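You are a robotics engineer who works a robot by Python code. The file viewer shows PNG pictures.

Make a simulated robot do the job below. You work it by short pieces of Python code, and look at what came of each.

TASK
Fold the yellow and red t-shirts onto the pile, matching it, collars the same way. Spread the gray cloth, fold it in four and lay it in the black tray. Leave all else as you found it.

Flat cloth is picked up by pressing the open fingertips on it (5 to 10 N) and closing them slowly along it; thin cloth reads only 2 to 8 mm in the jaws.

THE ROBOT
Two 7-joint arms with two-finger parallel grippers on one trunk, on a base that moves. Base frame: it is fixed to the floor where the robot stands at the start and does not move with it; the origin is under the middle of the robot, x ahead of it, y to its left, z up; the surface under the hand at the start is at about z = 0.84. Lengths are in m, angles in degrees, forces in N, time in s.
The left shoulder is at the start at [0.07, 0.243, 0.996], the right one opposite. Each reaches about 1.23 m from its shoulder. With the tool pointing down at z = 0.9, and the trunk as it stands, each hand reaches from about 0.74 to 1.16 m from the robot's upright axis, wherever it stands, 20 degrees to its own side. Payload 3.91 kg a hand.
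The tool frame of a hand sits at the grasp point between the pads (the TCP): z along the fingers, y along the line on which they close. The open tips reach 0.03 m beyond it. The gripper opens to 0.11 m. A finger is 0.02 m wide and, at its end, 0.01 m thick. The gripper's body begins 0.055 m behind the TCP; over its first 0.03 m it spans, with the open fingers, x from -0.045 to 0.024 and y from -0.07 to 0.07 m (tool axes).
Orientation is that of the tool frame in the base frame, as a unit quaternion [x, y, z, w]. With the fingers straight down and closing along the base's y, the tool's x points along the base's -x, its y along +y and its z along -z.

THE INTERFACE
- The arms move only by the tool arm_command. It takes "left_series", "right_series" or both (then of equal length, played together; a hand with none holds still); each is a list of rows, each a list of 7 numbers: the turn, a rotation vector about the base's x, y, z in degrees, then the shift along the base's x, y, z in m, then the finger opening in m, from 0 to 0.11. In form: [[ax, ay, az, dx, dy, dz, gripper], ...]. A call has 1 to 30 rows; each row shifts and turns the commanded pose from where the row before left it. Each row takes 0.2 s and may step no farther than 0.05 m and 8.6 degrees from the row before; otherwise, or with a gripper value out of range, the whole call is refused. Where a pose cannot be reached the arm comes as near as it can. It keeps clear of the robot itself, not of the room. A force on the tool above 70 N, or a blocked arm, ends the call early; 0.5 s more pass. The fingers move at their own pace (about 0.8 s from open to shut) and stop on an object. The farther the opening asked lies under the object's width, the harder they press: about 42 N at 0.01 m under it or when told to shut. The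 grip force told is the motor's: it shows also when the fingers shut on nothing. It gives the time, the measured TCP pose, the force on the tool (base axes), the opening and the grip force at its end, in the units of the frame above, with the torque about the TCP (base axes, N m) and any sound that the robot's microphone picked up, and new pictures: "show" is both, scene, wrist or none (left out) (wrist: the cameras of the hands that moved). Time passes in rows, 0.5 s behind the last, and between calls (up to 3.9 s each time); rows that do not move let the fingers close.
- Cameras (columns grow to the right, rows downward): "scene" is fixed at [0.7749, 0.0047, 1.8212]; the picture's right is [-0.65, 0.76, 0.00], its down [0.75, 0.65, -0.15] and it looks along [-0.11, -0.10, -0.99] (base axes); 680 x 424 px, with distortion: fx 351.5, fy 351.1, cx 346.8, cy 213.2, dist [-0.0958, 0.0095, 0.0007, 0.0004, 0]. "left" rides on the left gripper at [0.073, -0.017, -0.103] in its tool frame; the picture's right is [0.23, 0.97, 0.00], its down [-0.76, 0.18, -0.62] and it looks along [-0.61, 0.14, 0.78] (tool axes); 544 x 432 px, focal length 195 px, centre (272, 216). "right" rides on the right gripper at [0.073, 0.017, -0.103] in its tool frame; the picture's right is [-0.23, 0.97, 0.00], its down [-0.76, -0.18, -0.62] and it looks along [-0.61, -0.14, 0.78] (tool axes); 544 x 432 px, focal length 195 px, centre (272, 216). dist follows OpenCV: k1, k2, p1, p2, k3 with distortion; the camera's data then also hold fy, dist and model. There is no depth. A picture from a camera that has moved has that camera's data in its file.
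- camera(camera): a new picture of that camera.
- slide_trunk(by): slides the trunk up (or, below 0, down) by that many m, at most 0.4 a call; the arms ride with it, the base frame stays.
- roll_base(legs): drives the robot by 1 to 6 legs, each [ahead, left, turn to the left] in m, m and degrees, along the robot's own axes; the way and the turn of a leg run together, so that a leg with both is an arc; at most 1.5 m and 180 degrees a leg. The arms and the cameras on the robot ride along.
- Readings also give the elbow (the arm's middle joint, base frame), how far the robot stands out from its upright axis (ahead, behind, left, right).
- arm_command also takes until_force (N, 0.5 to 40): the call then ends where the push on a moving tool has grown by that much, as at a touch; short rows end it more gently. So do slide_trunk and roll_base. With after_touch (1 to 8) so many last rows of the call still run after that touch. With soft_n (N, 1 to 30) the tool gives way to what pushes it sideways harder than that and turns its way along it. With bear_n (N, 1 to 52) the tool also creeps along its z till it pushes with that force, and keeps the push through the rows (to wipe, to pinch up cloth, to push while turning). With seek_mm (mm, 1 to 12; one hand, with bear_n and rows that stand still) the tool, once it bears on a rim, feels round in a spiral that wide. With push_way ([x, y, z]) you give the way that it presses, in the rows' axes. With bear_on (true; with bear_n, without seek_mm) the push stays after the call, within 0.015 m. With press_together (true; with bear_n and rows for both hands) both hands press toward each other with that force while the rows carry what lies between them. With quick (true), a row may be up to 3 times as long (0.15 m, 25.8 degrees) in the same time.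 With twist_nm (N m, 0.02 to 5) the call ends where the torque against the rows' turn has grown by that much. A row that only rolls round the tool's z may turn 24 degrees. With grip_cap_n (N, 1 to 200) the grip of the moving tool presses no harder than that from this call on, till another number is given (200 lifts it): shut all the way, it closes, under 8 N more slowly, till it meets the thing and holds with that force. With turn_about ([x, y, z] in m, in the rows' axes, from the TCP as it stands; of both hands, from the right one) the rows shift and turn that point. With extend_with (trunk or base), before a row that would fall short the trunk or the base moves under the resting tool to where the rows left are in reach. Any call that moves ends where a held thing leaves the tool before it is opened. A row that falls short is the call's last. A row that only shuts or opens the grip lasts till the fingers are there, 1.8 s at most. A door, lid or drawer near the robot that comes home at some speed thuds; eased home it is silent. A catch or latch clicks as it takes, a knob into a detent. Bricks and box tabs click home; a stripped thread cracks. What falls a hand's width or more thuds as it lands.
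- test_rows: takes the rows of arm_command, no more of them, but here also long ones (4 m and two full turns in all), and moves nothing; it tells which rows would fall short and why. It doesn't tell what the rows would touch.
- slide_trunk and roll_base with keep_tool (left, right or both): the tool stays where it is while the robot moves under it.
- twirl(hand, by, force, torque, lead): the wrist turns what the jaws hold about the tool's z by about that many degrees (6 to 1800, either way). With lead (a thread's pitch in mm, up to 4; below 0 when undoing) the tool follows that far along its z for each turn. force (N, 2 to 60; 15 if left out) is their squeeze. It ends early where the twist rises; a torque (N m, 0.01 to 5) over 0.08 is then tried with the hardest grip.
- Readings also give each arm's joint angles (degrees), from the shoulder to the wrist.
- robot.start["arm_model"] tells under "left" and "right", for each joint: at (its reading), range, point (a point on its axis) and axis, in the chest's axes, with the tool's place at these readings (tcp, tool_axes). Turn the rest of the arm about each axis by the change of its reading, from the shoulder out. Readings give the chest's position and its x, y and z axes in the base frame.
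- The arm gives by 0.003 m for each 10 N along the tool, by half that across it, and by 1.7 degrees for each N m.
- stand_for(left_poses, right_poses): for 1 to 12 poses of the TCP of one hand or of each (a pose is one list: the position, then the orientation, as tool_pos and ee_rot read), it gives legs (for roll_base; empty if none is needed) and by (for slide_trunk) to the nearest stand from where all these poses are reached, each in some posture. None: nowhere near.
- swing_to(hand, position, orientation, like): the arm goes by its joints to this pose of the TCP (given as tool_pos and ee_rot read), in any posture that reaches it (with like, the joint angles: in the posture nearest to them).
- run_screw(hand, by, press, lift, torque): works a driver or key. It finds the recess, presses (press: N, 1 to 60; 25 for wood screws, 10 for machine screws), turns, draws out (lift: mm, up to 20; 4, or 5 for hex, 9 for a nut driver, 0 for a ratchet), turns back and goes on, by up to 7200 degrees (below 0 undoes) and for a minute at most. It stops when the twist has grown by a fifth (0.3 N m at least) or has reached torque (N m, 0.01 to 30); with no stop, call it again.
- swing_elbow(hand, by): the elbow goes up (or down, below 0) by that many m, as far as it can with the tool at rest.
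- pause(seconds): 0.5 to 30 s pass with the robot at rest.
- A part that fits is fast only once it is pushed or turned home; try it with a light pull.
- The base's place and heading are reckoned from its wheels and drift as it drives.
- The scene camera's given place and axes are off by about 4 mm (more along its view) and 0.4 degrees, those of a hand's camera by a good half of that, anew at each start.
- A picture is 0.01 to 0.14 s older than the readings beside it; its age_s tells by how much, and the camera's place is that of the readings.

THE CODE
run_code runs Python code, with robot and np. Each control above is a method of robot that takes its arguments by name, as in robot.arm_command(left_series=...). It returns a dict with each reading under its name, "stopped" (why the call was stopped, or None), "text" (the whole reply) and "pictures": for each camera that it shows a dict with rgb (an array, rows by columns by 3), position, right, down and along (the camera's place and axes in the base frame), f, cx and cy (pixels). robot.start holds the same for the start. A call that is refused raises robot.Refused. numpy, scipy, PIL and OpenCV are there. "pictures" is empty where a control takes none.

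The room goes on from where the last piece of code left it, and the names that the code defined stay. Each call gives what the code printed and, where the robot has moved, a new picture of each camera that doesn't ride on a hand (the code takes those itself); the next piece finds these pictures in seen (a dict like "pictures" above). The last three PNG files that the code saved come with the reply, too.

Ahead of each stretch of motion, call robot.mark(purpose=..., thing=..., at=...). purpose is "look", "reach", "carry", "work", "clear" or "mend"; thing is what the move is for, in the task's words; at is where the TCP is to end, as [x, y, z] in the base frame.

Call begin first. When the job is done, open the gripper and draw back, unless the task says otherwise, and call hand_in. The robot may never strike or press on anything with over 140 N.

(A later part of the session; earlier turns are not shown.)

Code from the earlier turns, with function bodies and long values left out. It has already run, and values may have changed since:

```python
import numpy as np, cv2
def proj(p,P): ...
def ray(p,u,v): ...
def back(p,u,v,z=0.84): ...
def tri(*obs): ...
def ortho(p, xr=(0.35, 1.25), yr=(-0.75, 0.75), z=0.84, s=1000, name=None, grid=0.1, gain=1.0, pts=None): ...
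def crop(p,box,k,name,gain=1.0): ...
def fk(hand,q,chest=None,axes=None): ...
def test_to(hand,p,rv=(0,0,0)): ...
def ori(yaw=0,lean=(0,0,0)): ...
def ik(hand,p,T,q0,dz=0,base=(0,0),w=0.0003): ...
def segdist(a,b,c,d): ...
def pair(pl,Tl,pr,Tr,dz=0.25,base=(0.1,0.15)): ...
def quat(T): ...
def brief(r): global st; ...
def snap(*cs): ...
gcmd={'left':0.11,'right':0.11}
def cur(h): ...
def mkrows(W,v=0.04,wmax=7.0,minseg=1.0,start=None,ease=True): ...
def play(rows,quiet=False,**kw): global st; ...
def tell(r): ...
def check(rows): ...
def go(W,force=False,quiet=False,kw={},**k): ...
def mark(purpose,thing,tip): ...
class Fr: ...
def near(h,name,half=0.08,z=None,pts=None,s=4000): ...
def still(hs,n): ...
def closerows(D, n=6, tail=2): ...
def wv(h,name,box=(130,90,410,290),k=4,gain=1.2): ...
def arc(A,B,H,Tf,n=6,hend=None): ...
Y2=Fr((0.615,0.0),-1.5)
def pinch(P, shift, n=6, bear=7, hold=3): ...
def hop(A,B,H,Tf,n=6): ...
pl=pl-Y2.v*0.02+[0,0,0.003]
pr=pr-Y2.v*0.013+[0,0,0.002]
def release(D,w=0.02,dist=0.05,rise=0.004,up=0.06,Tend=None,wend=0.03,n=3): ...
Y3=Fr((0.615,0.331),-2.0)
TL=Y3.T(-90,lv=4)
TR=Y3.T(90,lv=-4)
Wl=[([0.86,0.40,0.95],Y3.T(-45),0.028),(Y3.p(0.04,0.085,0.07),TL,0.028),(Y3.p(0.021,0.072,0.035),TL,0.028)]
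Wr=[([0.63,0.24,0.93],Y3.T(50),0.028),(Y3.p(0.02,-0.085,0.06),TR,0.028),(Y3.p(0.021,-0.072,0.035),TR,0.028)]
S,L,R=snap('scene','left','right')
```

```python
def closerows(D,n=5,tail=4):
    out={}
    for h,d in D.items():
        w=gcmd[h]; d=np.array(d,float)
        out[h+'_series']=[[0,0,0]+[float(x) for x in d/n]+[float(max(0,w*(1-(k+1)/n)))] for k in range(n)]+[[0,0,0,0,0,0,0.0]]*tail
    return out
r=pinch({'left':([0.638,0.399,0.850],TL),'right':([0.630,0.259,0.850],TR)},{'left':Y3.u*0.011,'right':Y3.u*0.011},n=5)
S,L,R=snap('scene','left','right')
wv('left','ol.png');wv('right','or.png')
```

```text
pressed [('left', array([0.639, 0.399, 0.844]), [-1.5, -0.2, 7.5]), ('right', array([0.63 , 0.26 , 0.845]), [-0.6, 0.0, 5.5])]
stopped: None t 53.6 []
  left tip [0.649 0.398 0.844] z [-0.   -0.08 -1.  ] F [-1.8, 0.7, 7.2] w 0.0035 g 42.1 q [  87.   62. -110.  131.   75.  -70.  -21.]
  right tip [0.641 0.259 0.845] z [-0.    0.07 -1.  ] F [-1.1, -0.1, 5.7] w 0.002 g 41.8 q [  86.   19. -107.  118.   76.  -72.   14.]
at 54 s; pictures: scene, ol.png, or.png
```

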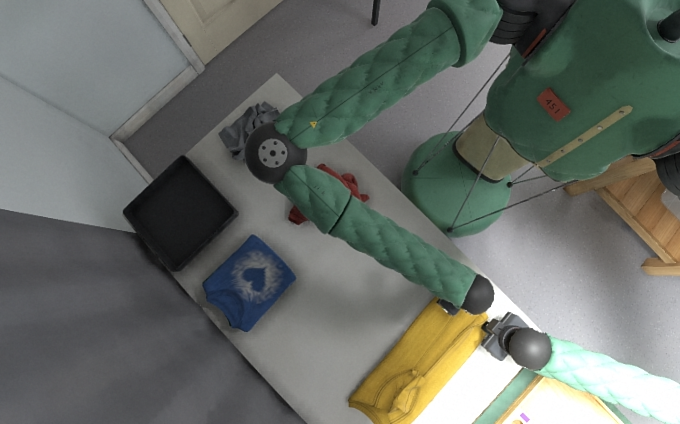

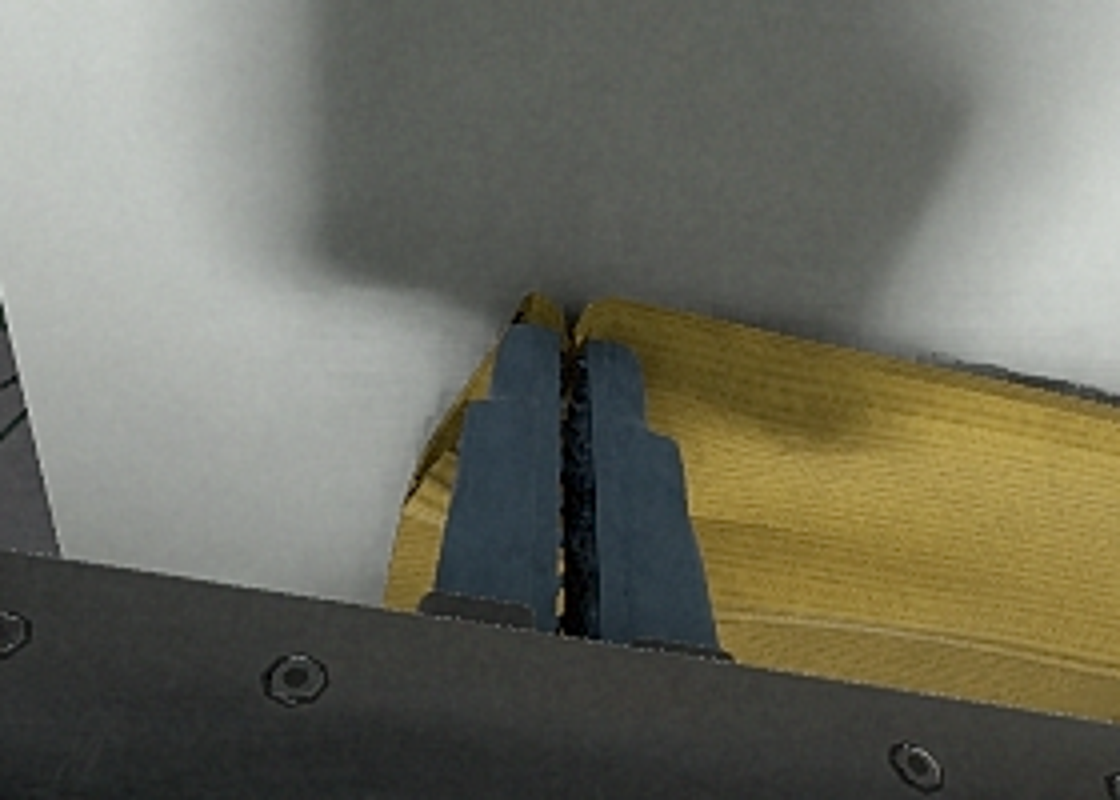

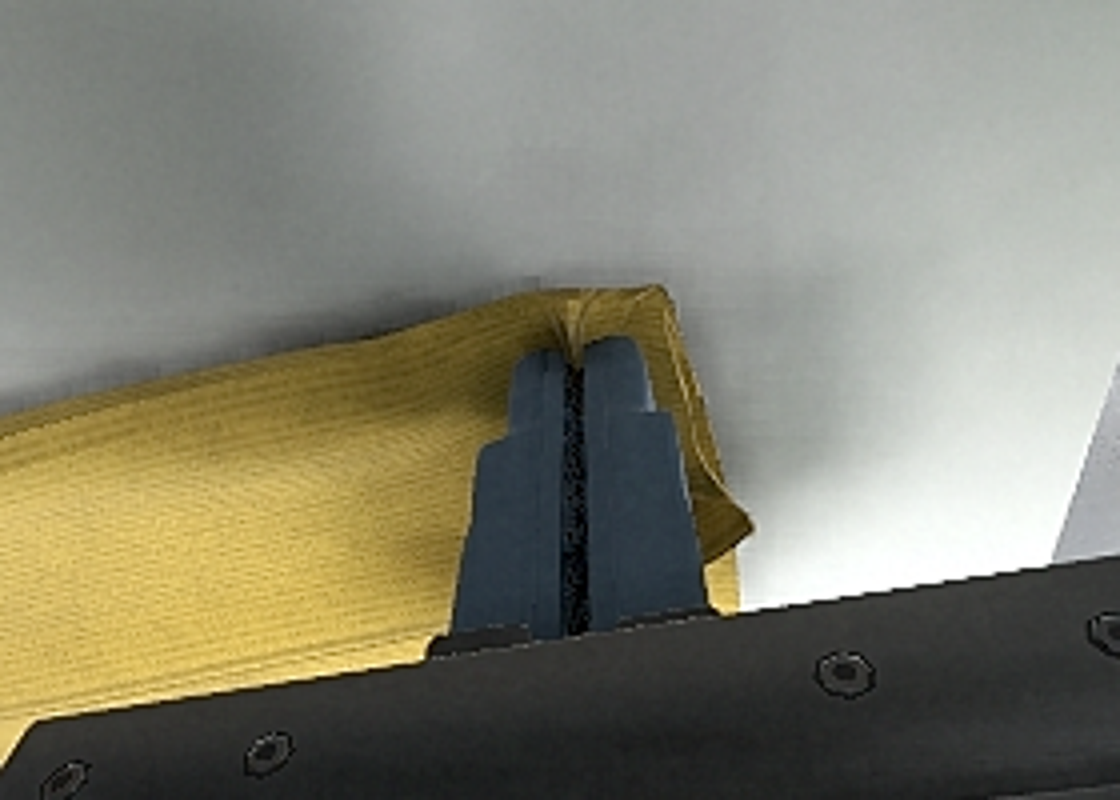

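```python
A_l=cur('left')[0];A_r=cur('right')[0]
prof=[(0.03,0.04),(0.10,0.115),(0.165,0.172),(0.21,0.182),(0.26,0.155),(0.32,0.095),(0.355,0.056)]
mark('work','yellow t-shirt',A_l+Y3.u*0.385+[0,0,0.025])
go({'left':[(A_l+Y3.u*a+[0,0,b],None,None) for a,b in prof],'right':[(A_r+Y3.u*a+[0,0,b],None,None) for a,b in prof]},v=0.032)
S,L,R=snap('scene','left','right')
wv('left','ol.png',(0,0,544,330),2,1.2);wv('right','or.png',(0,0,544,330),2,1.2)
ortho(S,xr=(0.55,1.15),yr=(0.1,0.6),s=1500,name='o.png',grid=0.05,gain=0.8,z=0.85)
```

```text
stopped: None t 58.1 []
  left tip [1.004 0.385 0.896] z [-0.   -0.07 -1.  ] F [0.1, -0.2, 0.2] w 0.0031 g 42.1 q [  90.   40. -103.   83.   94.  -74.  -49.]
  right tip [0.996 0.246 0.897] z [-0.    0.07 -1.  ] F [0.1, 0.0, -0.2] w 0.002 g 42.7 q [ 88.  13. -99.  73.  92. -76. -28.]
at 58 s; pictures: scene, ol.png, or.png, o.png
```

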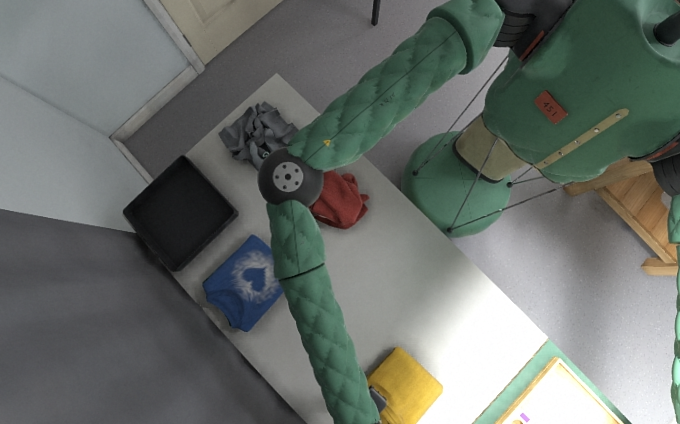

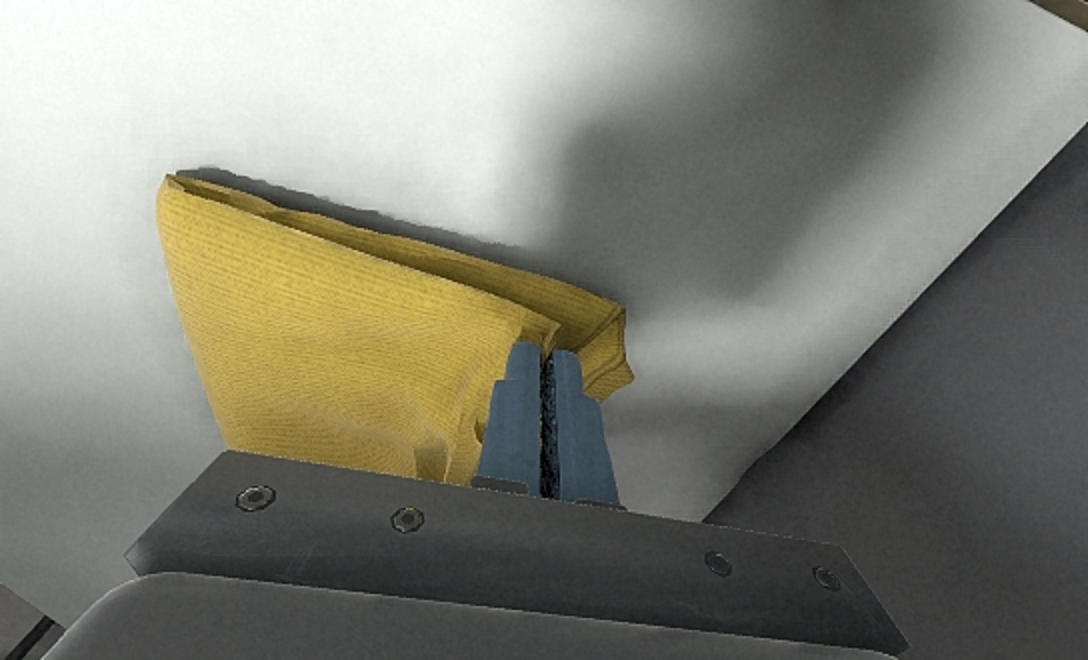

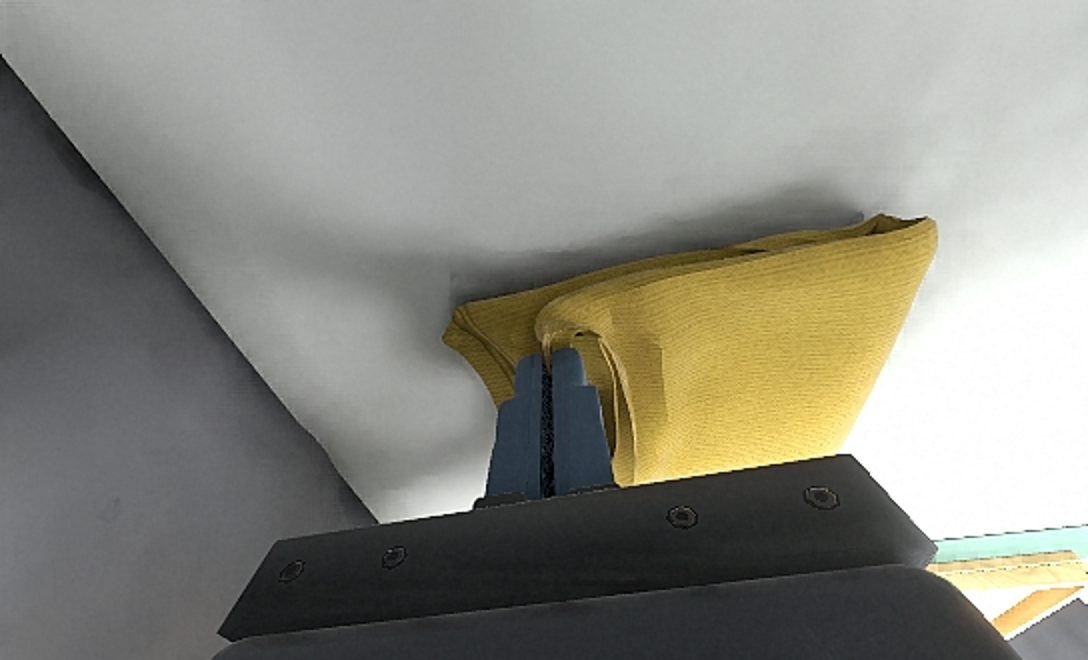

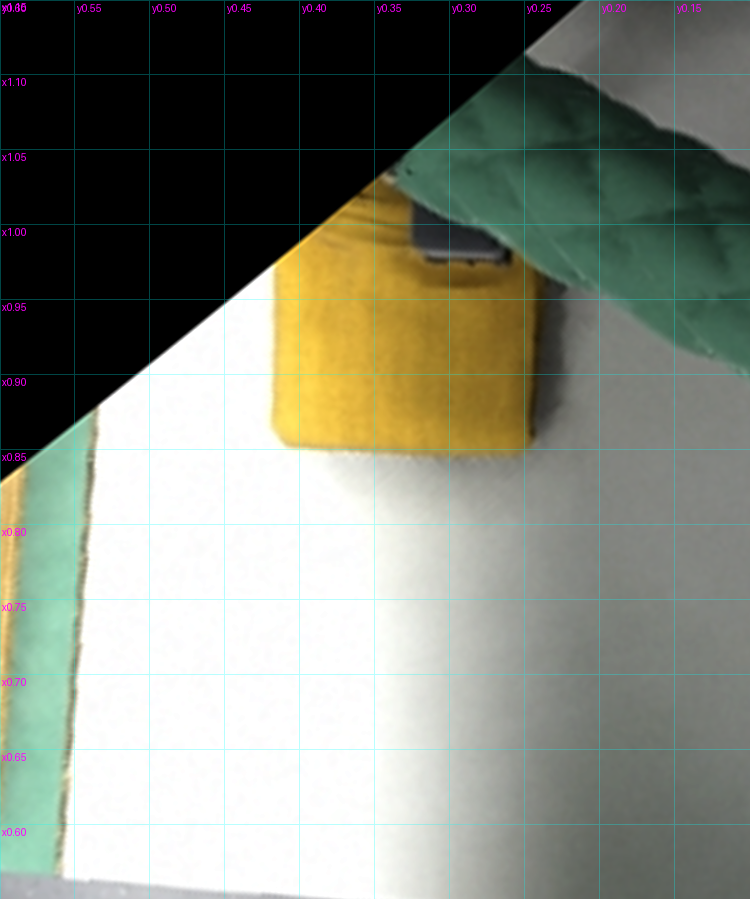

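```python
pl=cur('left')[0];pr=cur('right')[0]
pl=pl+Y3.u*0.021;pr=pr+Y3.u*0.021;pl[2]=pr[2]=0.866
mark('work','yellow t-shirt',pl)
go({'left':[(pl,None,None)],'right':[(pr,None,None)]},v=0.02,ease=False,quiet=True)
mark('clear','yellow t-shirt',pl+[0.03,0,0.07])
rows=still(['left','right'],3)
for k in rows: rows[k]=[[0,0,0,0,0,0,0.018]]*3
start={h:(*cur(h),0.018) for h in('left','right')}
r2=mkrows({'left':[(pl+Y3.u*0.032+[0,0,-0.002],None,None),(pl+Y3.u*0.03+[0,0.01,0.05],None,None),(pl+[-0.04,0.04,0.10],None,0.03)],
           'right':[(pr+Y3.u*0.032+[0,0,-0.002],None,None),(pr+Y3.u*0.03+[0,-0.005,0.05],None,None),(pr+[-0.04,-0.01,0.10],None,0.06)]},v=[0.016,0.03,0.04],start=start,ease=False)
rows={k:rows[k]+r2[k] for k in rows}
assert check(rows); play(rows)
S,L,R=snap('scene','left','right')
wv('left','a.png',(0,0,544,330),2,1.2)
ortho(L,xr=(0.8,1.15),yr=(0.15,0.5),s=2400,name='ol.png',grid=0.05,z=0.855,gain=1.2)
ortho(R,xr=(0.8,1.15),yr=(0.15,0.5),s=2400,name='or.png',grid=0.05,z=0.855,gain=1.2)
```

```text
stopped: None t 63.9 []
  left tip [0.983 0.425 0.969] z [-0.01 -0.07 -1.  ] F [-0.7, 0.7, 0.0] w 0.0304 g 0.0 q [  94.   45. -101.   88.   96.  -79.  -50.]
  right tip [0.976 0.236 0.968] z [ 0.    0.07 -1.  ] F [0.2, 0.2, -0.3] w 0.0601 g 0.1 q [ 91.  16. -98.  79.  94. -79. -25.]
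at 64 s; pictures: scene, a.png, ol.png, or.png
```

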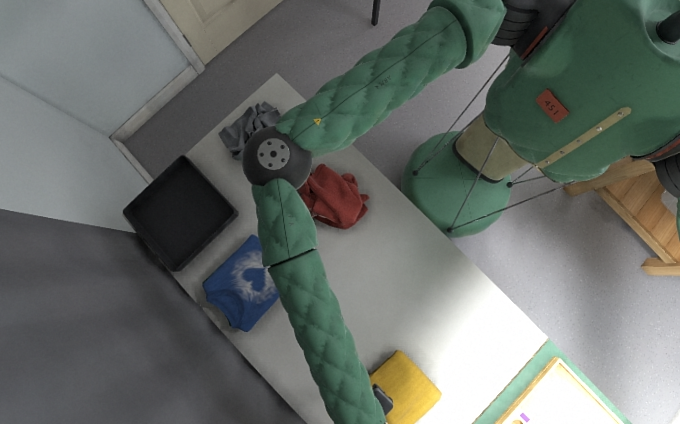

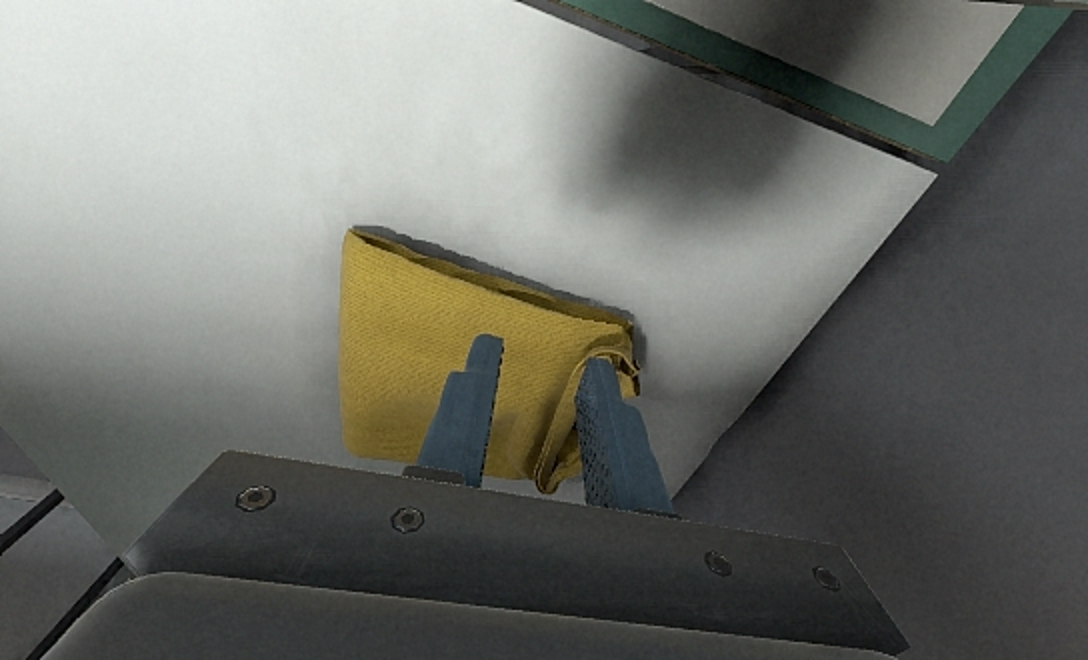

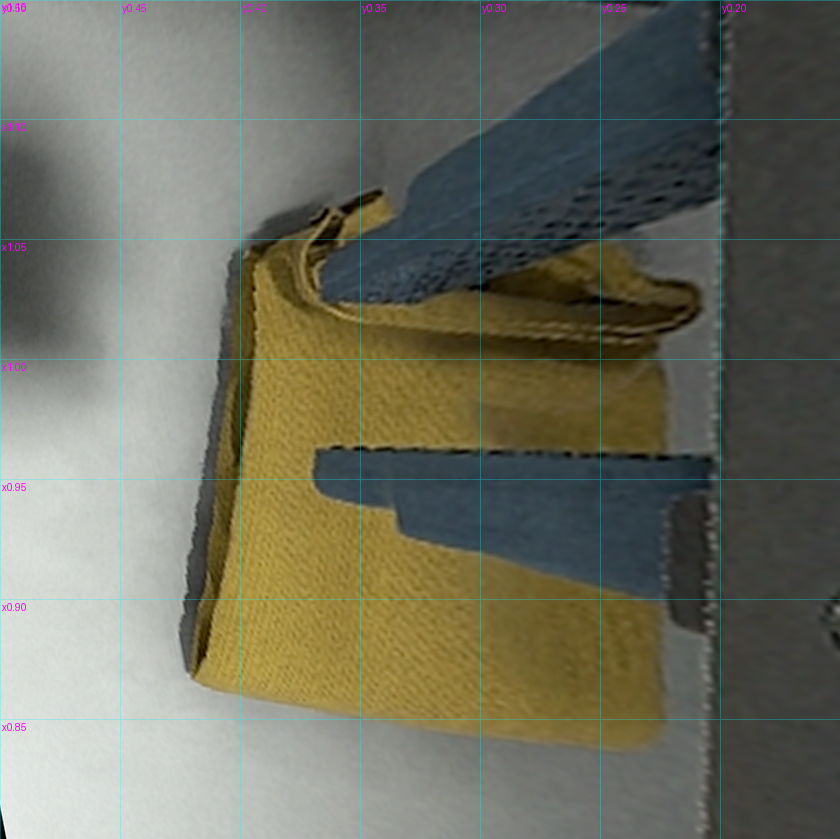

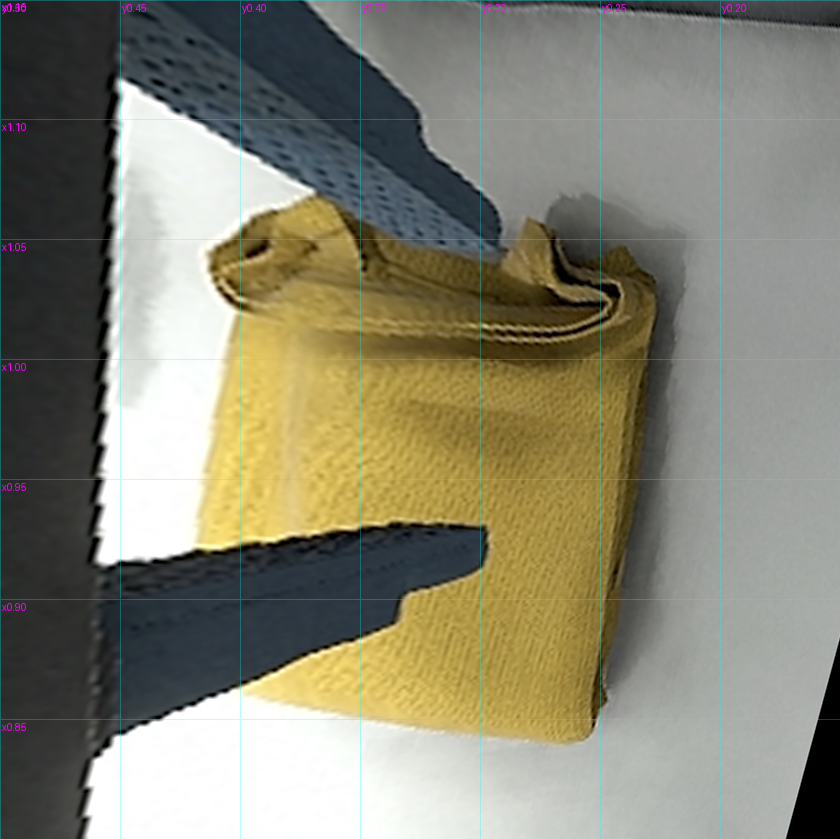

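```python
Y4=Fr((0.852,0.334),-7.0)
mark('work','yellow t-shirt',Y4.p(0.2,0,0.014))
go({'left':[([0.86,0.45,0.99],None,0.03),([0.74,0.47,0.99],None,0.036),([0.70,0.47,0.99],None,0.036)],
    'right':[([0.96,0.25,0.96],Y4.T(45),0.08),(Y4.p(0.125,0,0.075),Y4.T(5),0.09),(Y4.p(0.135,0,0.034),Y4.T(),0.09)]},v=[0.04,0.04,0.03],quiet=True)
go({'right':[(Y4.p(0.175,0,0.028),None,None),(Y4.p(0.20,0,0.017),None,None),(Y4.p(0.205,0,0.009),None,None)]},v=0.012,ease=False)
mark('reach','yellow t-shirt',Y4.p(0.10,0,0.015))
go({'right':[(Y4.p(0.205,0,0.04),None,None),(Y4.p(0.15,0,0.07),None,0.105),(Y4.p(0.103,0,0.05),None,0.105)]},v=0.025,ease=False)
S,L,R=snap('scene','left','right')
wv('right','a.png',(0,0,544,330),2,1.0)
wv('left','b.png',(272,100,544,330),4,1.0)
ortho(R,xr=(0.8,1.15),yr=(0.15,0.5),s=2400,name='or.png',grid=0.05,z=0.857,gain=1.0)
```

```text
stopped: None t 70.3 []
  left tip [0.702 0.47  0.988] z [-0.   -0.07 -1.  ] F [-0.4, 0.3, 0.5] w 0.0363 g 0.0 q [  97.   69. -102.  128.   90.  -80.  -34.]
  right tip [1.055 0.309 0.85 ] z [ 0.  0. -1.] F [0.0, 0.2, 0.7] w 0.0901 g 0.1 q [  84.   -1. -102.   50.   93.  -77.   58.]
stopped: None t 72.0 []
  left tip [0.702 0.47  0.988] z [-0.   -0.07 -1.  ] F [-0.4, 0.3, 0.7] w 0.0363 g 0.0 q [  97.   69. -102.  128.   90.  -80.  -34.]
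  right tip [0.954 0.321 0.89 ] z [ 0. -0. -1.] F [0.1, -0.2, -0.2] w 0.1053 g 0.2 q [  88.    6. -103.   72.   92.  -77.   73.]
at 72 s; pictures: scene, a.png, b.png, or.png
```

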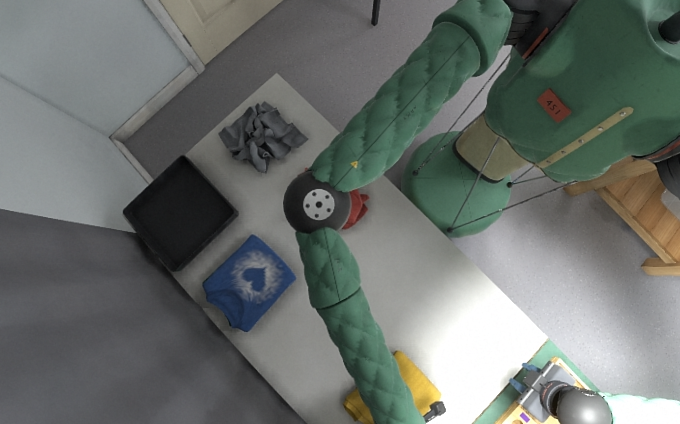

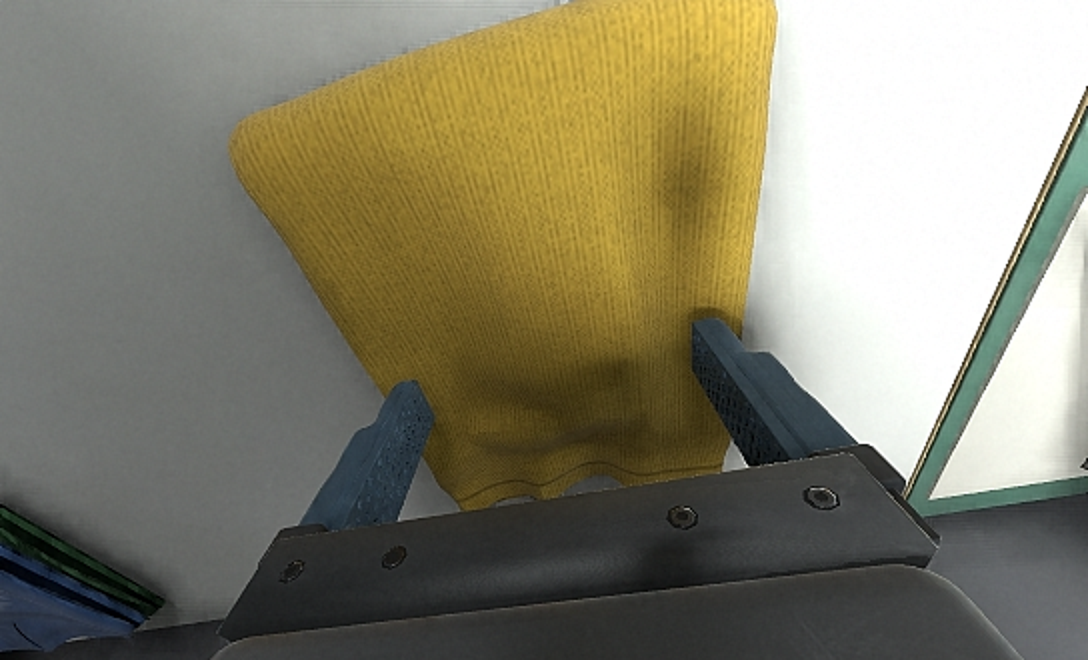

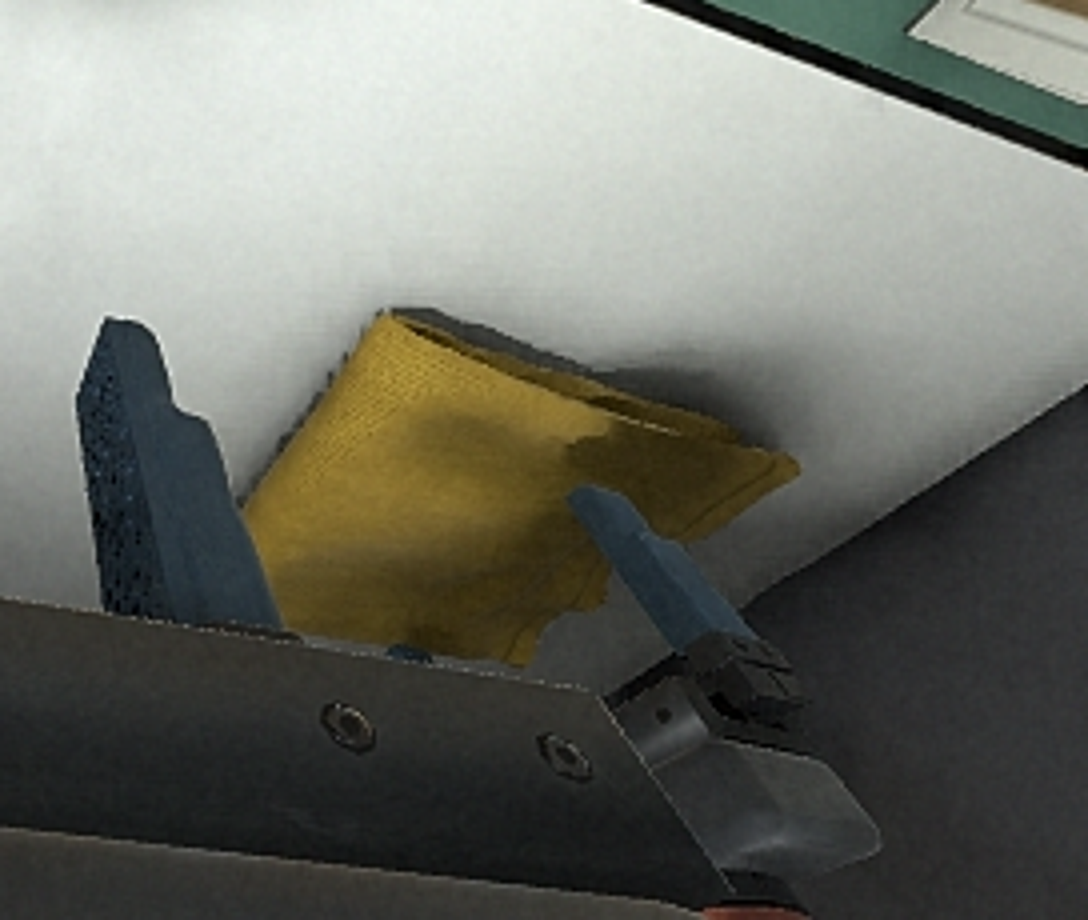

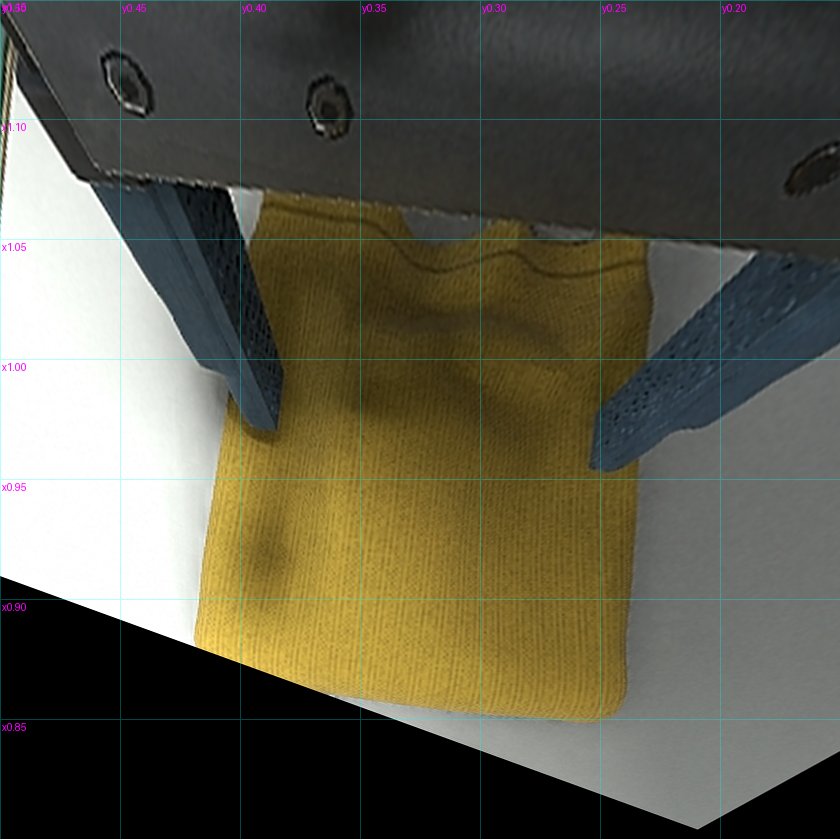

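```python
mark('work','yellow t-shirt',[0.82,0.15,0.85])
go({'right':[([0.961,0.319,0.856],Y4.T(),None)]},v=0.02,ease=False,quiet=True)
r=play(still(['right'],4),bear_n=4)
p,T=cur('right')
W={'right':[([0.92,0.27,p[2]],ori(50),None),([0.865,0.20,p[2]],ori(115),None),([0.82,0.15,p[2]],ori(177),None)]}
rows=mkrows(W,wmax=8)
for x in rows['right_series']: x[5]=0.0
print(len(rows['right_series'])); assert check(rows)
r=play(rows,bear_n=4)
S,L,R=snap('scene','left','right')
wv('right','a.png',(0,0,544,330),2,1.0)
ortho(S,xr=(0.6,1.15),yr=(-0.3,0.4),s=1500,name='o.png',grid=0.05,z=0.855,gain=1.0)
```

```text
stopped: None t 74.1 []
  left tip [0.702 0.47  0.988] z [-0.   -0.07 -1.  ] F [-0.3, 0.2, 0.1] w 0.0363 g 0.0 q [  97.   69. -103.  128.   90.  -80.  -34.]
  right tip [0.961 0.319 0.852] z [ 0. -0. -1.] F [0.1, -0.2, 1.9] w 0.1053 g 0.0 q [  86.    5. -104.   70.   91.  -75.   72.]
25
stopped: None t 79.6 []
  left tip [0.701 0.47  0.988] z [-0.   -0.07 -1.  ] F [-0.3, 0.2, 0.1] w 0.0363 g 0.1 q [  97.   69. -103.  128.   90.  -80.  -34.]
  right tip [0.821 0.15  0.85 ] z [ 0.   -0.01 -1.  ] F [0.6, 0.8, 3.1] w 0.1053 g 0.0 q [  87.   27. -104.  103.   82.  -75. -100.]
at 80 s; pictures: scene, a.png, o.png
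```

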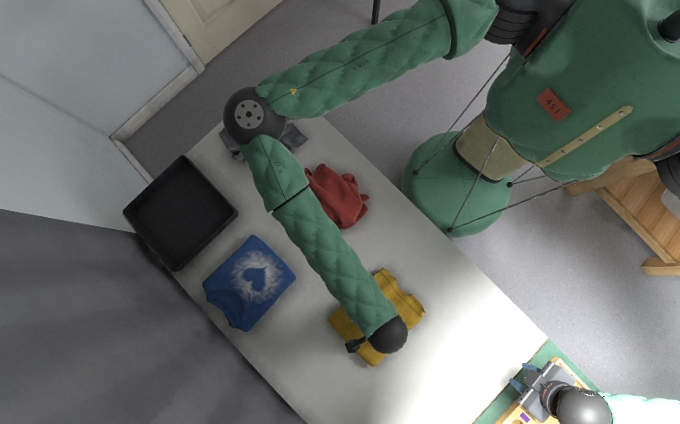

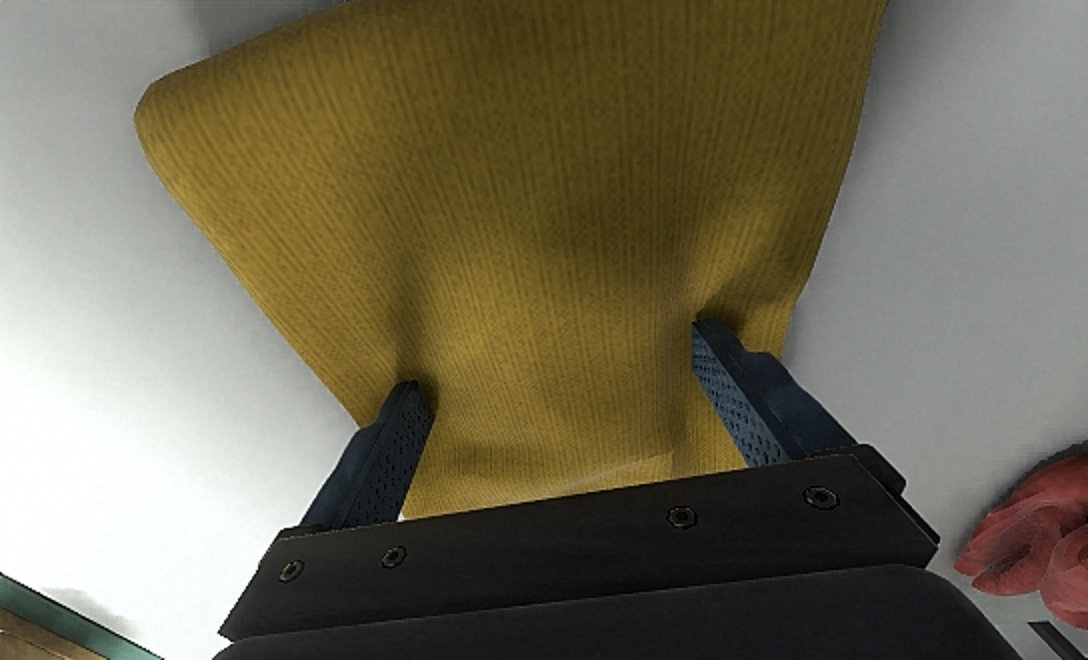

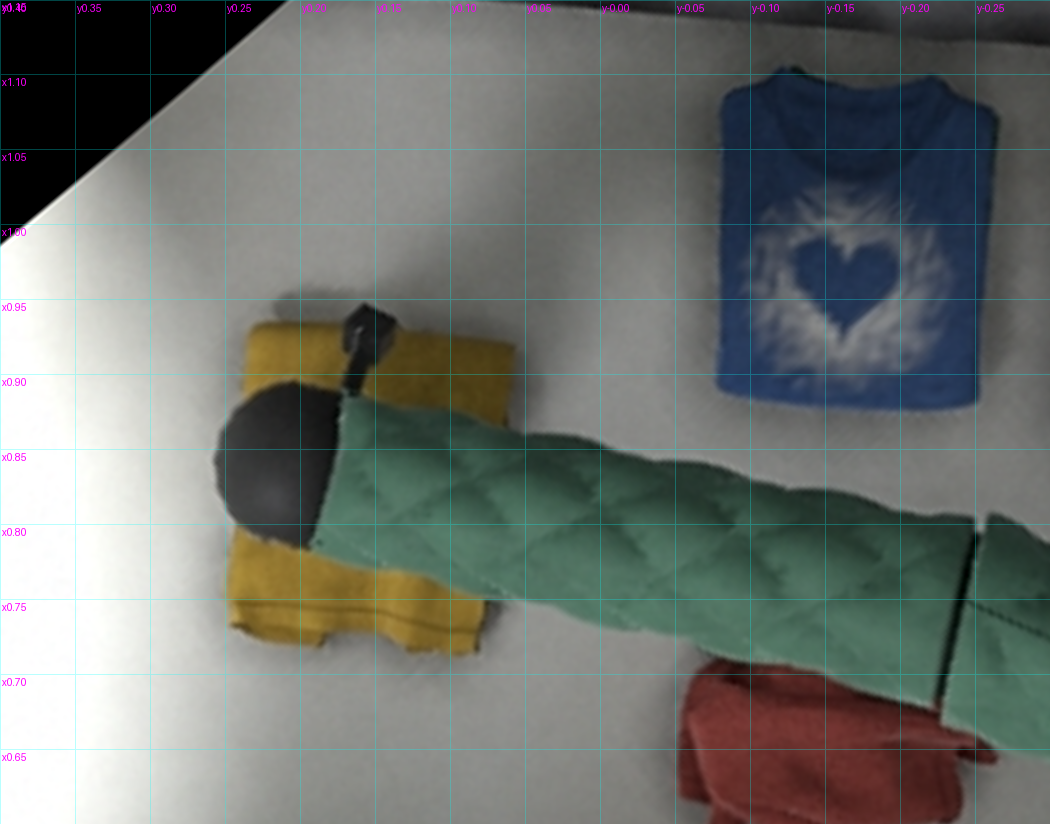

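```python
Y5=Fr((0.925,0.142),-5.0)   # origin: middle of the crease
TL=Y5.T(-90,lu=8,lv=6);TR=Y5.T(90,lu=8,lv=-6)
mark('reach','yellow t-shirt',Y5.p(-0.02,0.062,0.008))
p,T=cur('right')
go({'left':[([0.73,0.44,0.98],None,0.036),([0.87,0.29,0.94],TL,0.036),(Y5.p(-0.015,0.063,0.05),TL,0.036)],
    'right':[(p+[0,0,0.045],None,0.10),(Y5.p(-0.03,-0.06,0.08),Y5.T(105,lu=6,lv=-5),0.045),(Y5.p(-0.015,-0.063,0.05),TR,0.036)]},v=[0.025,0.04,0.03])
S,L,R=snap('scene','left','right')
near('left','ol.png',z=0.851);near('right','or.png',z=0.851)
ortho(S,xr=(0.6,1.15),yr=(-0.3,0.4),s=1500,name='o.png',grid=0.05,z=0.855,gain=1.0)
```

```text
stopped: None t 85.0 []
  left tip [0.915 0.206 0.89 ] z [-0.15 -0.09 -0.98] F [-0.4, 0.0, 0.1] w 0.0363 g 0.0 q [  88.   30. -102.   89.   99.  -77.  -37.]
  right tip [0.905 0.08  0.887] z [-0.13  0.11 -0.99] F [-0.3, 0.0, -0.1] w 0.0363 g 0.1 q [  87.   32. -100.   92.   96.  -76.  -26.]
at 85 s; pictures: scene, ol.png, or.png, o.png
```

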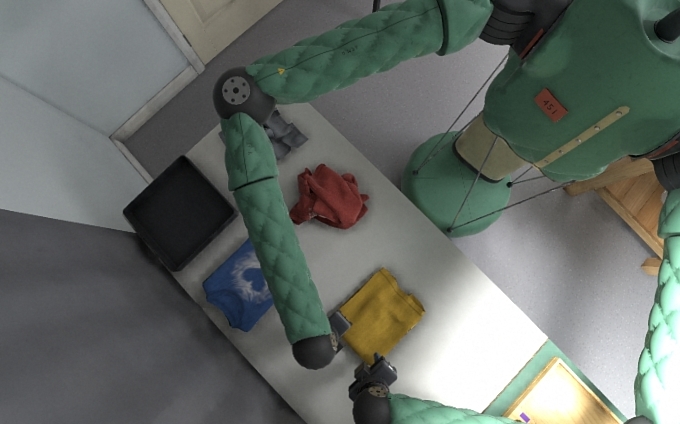

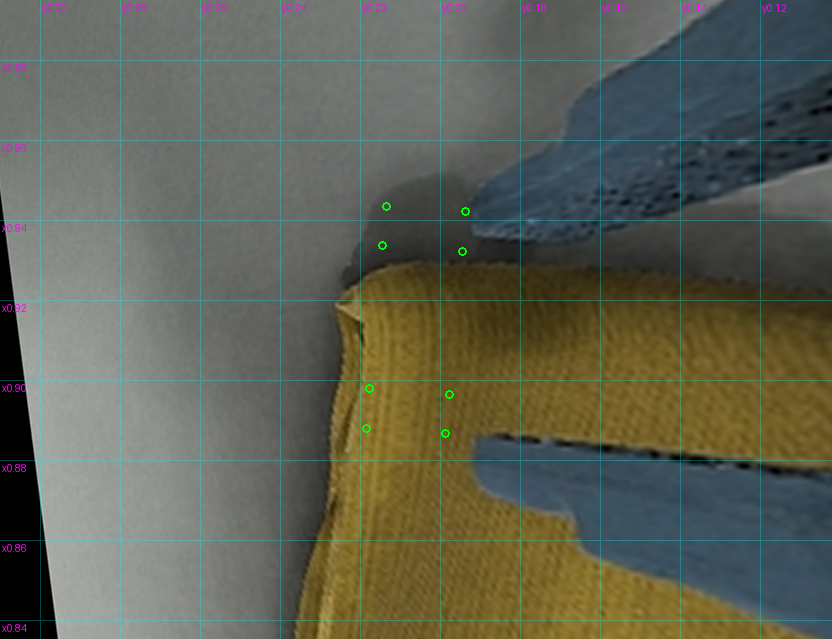

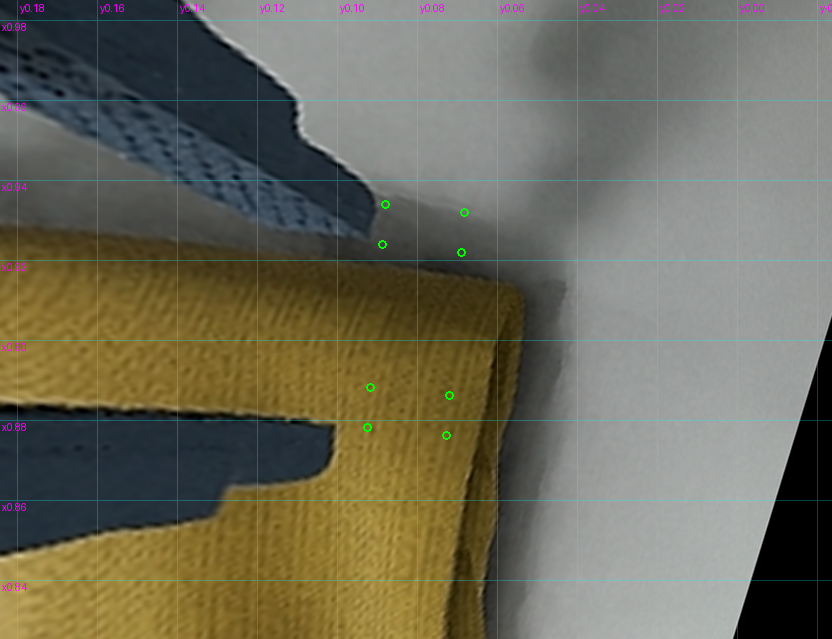

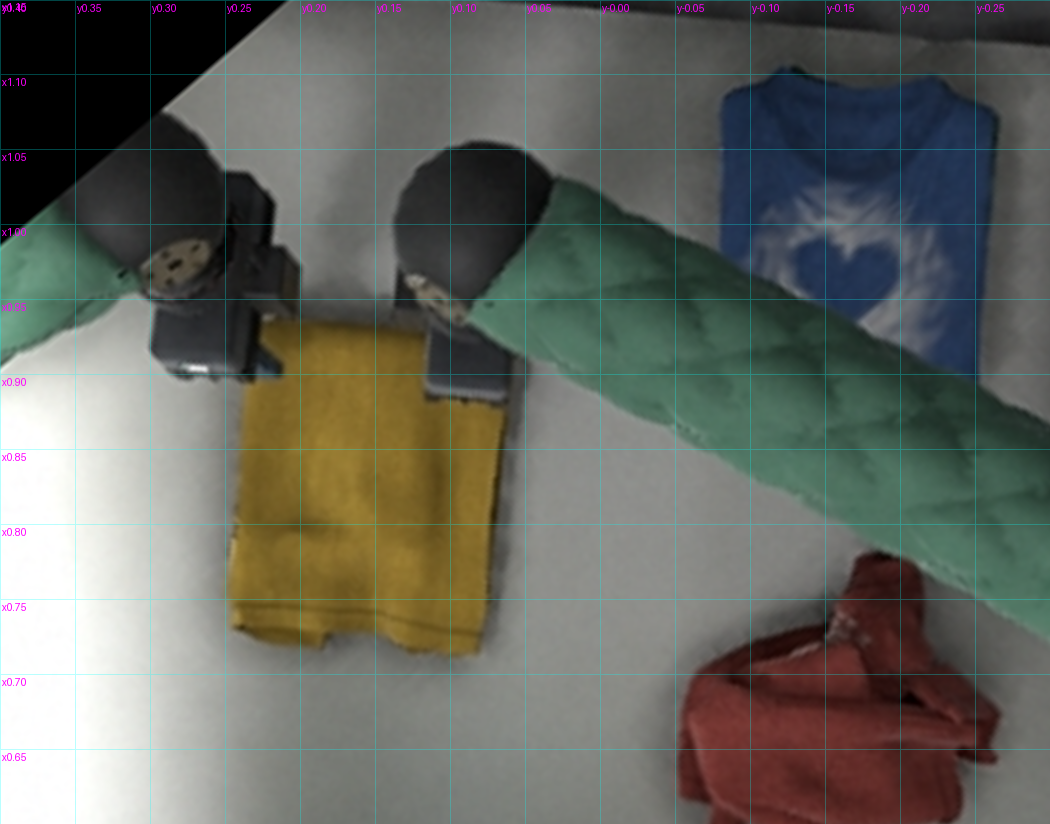

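```python
r=pinch({'left':([0.915,0.202,0.850],TL),'right':([0.904,0.079,0.850],TR)},{'left':-Y5.u*0.011,'right':-Y5.u*0.011},n=6)
S,L,R=snap('scene','left','right')
wv('left','ol.png');wv('right','or.png')
```

```text
pressed [('left', array([0.914, 0.202, 0.846]), [0.7, 0.4, 5.2]), ('right', array([0.903, 0.08 , 0.846]), [1.1, -0.3, 6.3])]
stopped: None t 90.3 []
  left tip [0.904 0.202 0.848] z [-0.15 -0.09 -0.98] F [0.9, -0.8, 6.9] w 0.007 g 34.7 q [  86.   30. -103.   89.   96.  -75.  -37.]
  right tip [0.893 0.081 0.848] z [-0.14  0.12 -0.98] F [1.6, 0.8, 6.7] w 0.0066 g 34.9 q [  84.   32. -101.   92.   95.  -74.  -26.]
at 90 s; pictures: scene, ol.png, or.png
```

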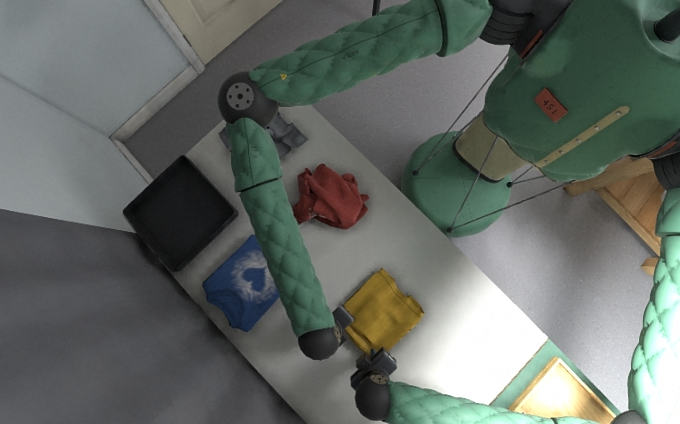

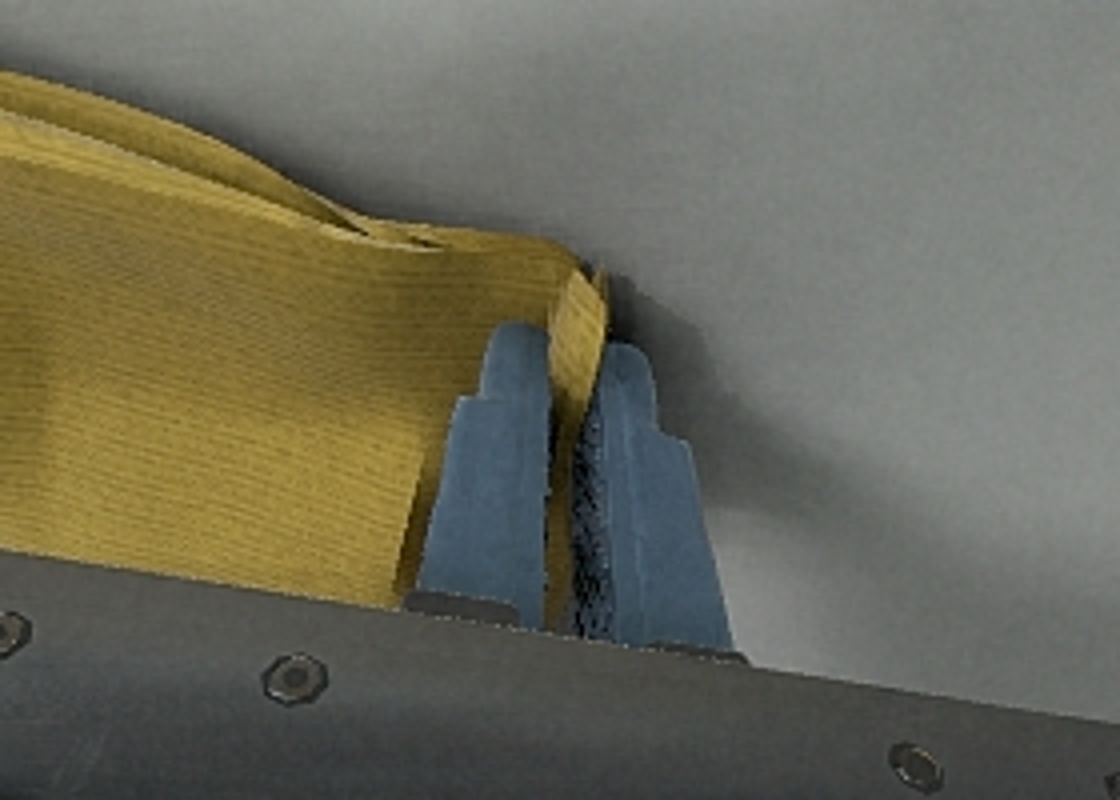

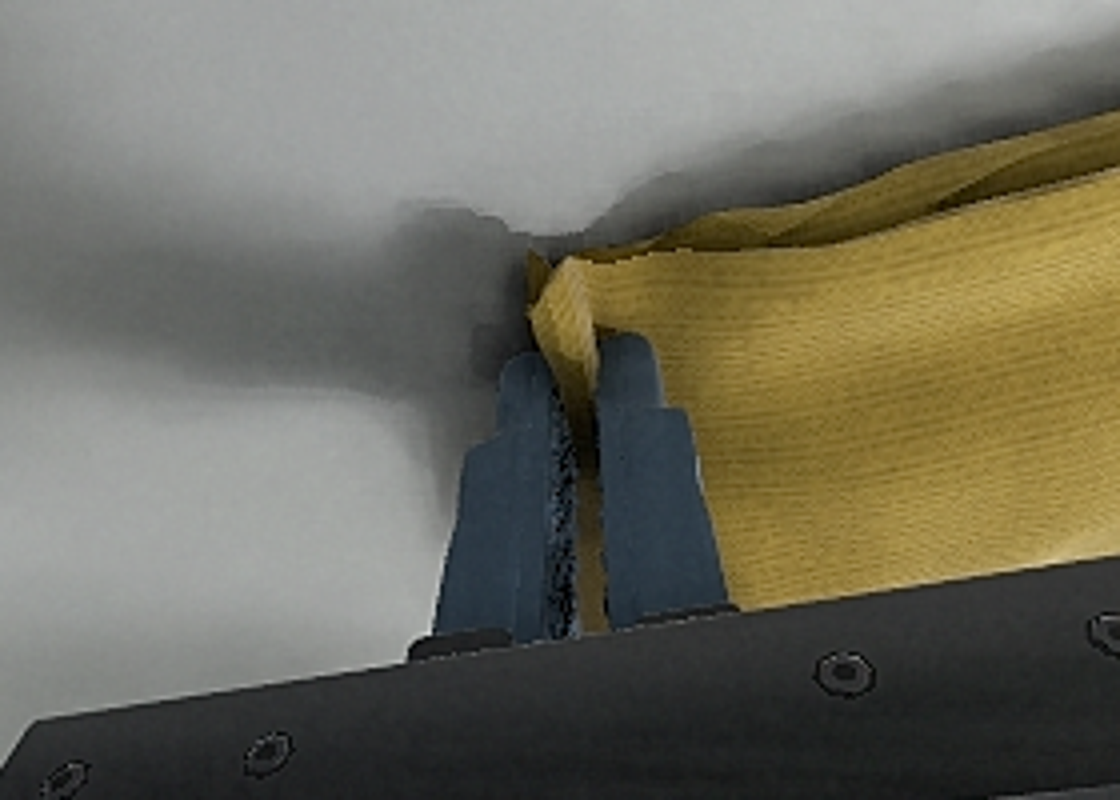

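```python
def two(C,ang,lu,half,lv=6):
    F=Fr((0,0),ang); C=np.array(C,float)
    return (C+F.v*half,F.T(-90,lu=lu,lv=lv),None),(C-F.v*half,F.T(90,lu=lu,lv=-lv),None)
def W2(lst,half,lv=6):
    a=[two(C,ang,lu,half,lv) for C,ang,lu in lst]; return {'left':[x[0] for x in a],'right':[x[1] for x in a]}
half=np.linalg.norm(cur('left')[0]-cur('right')[0])/2; print(half)
W=W2([([0.885,0.142,0.90],-5,4),([0.875,0.135,1.0],-5,-5),([0.92,0.085,1.095],-4,-15),([1.02,-0.09,1.115],-3,-22),([1.068,-0.174,1.10],-3,-22)],half)
mark('carry','yellow t-shirt',[0.89,-0.103,0.9])
go(W,v=0.032)
S,L,R=snap('scene','left','right')
wv('left','ol.png',(0,0,544,330),2,1.3);wv('right','or.png',(0,0,544,330),2,1.3)
```

```text
0.06068028263963798
stopped: None t 94.9 []
  left tip [ 1.071 -0.113  1.097] z [ 0.37 -0.11 -0.92] F [0.3, -0.4, 0.2] w 0.0066 g 33.2 q [ 98.  -2. -97.  61.  84. -72. -28.]
  right tip [ 1.064 -0.235  1.097] z [ 0.38  0.08 -0.92] F [0.2, 1.1, -0.2] w 0.0062 g 34.5 q [ 99.  52. -96.  86.  86. -70. -52.]
at 95 s; pictures: scene, ol.png, or.png
```

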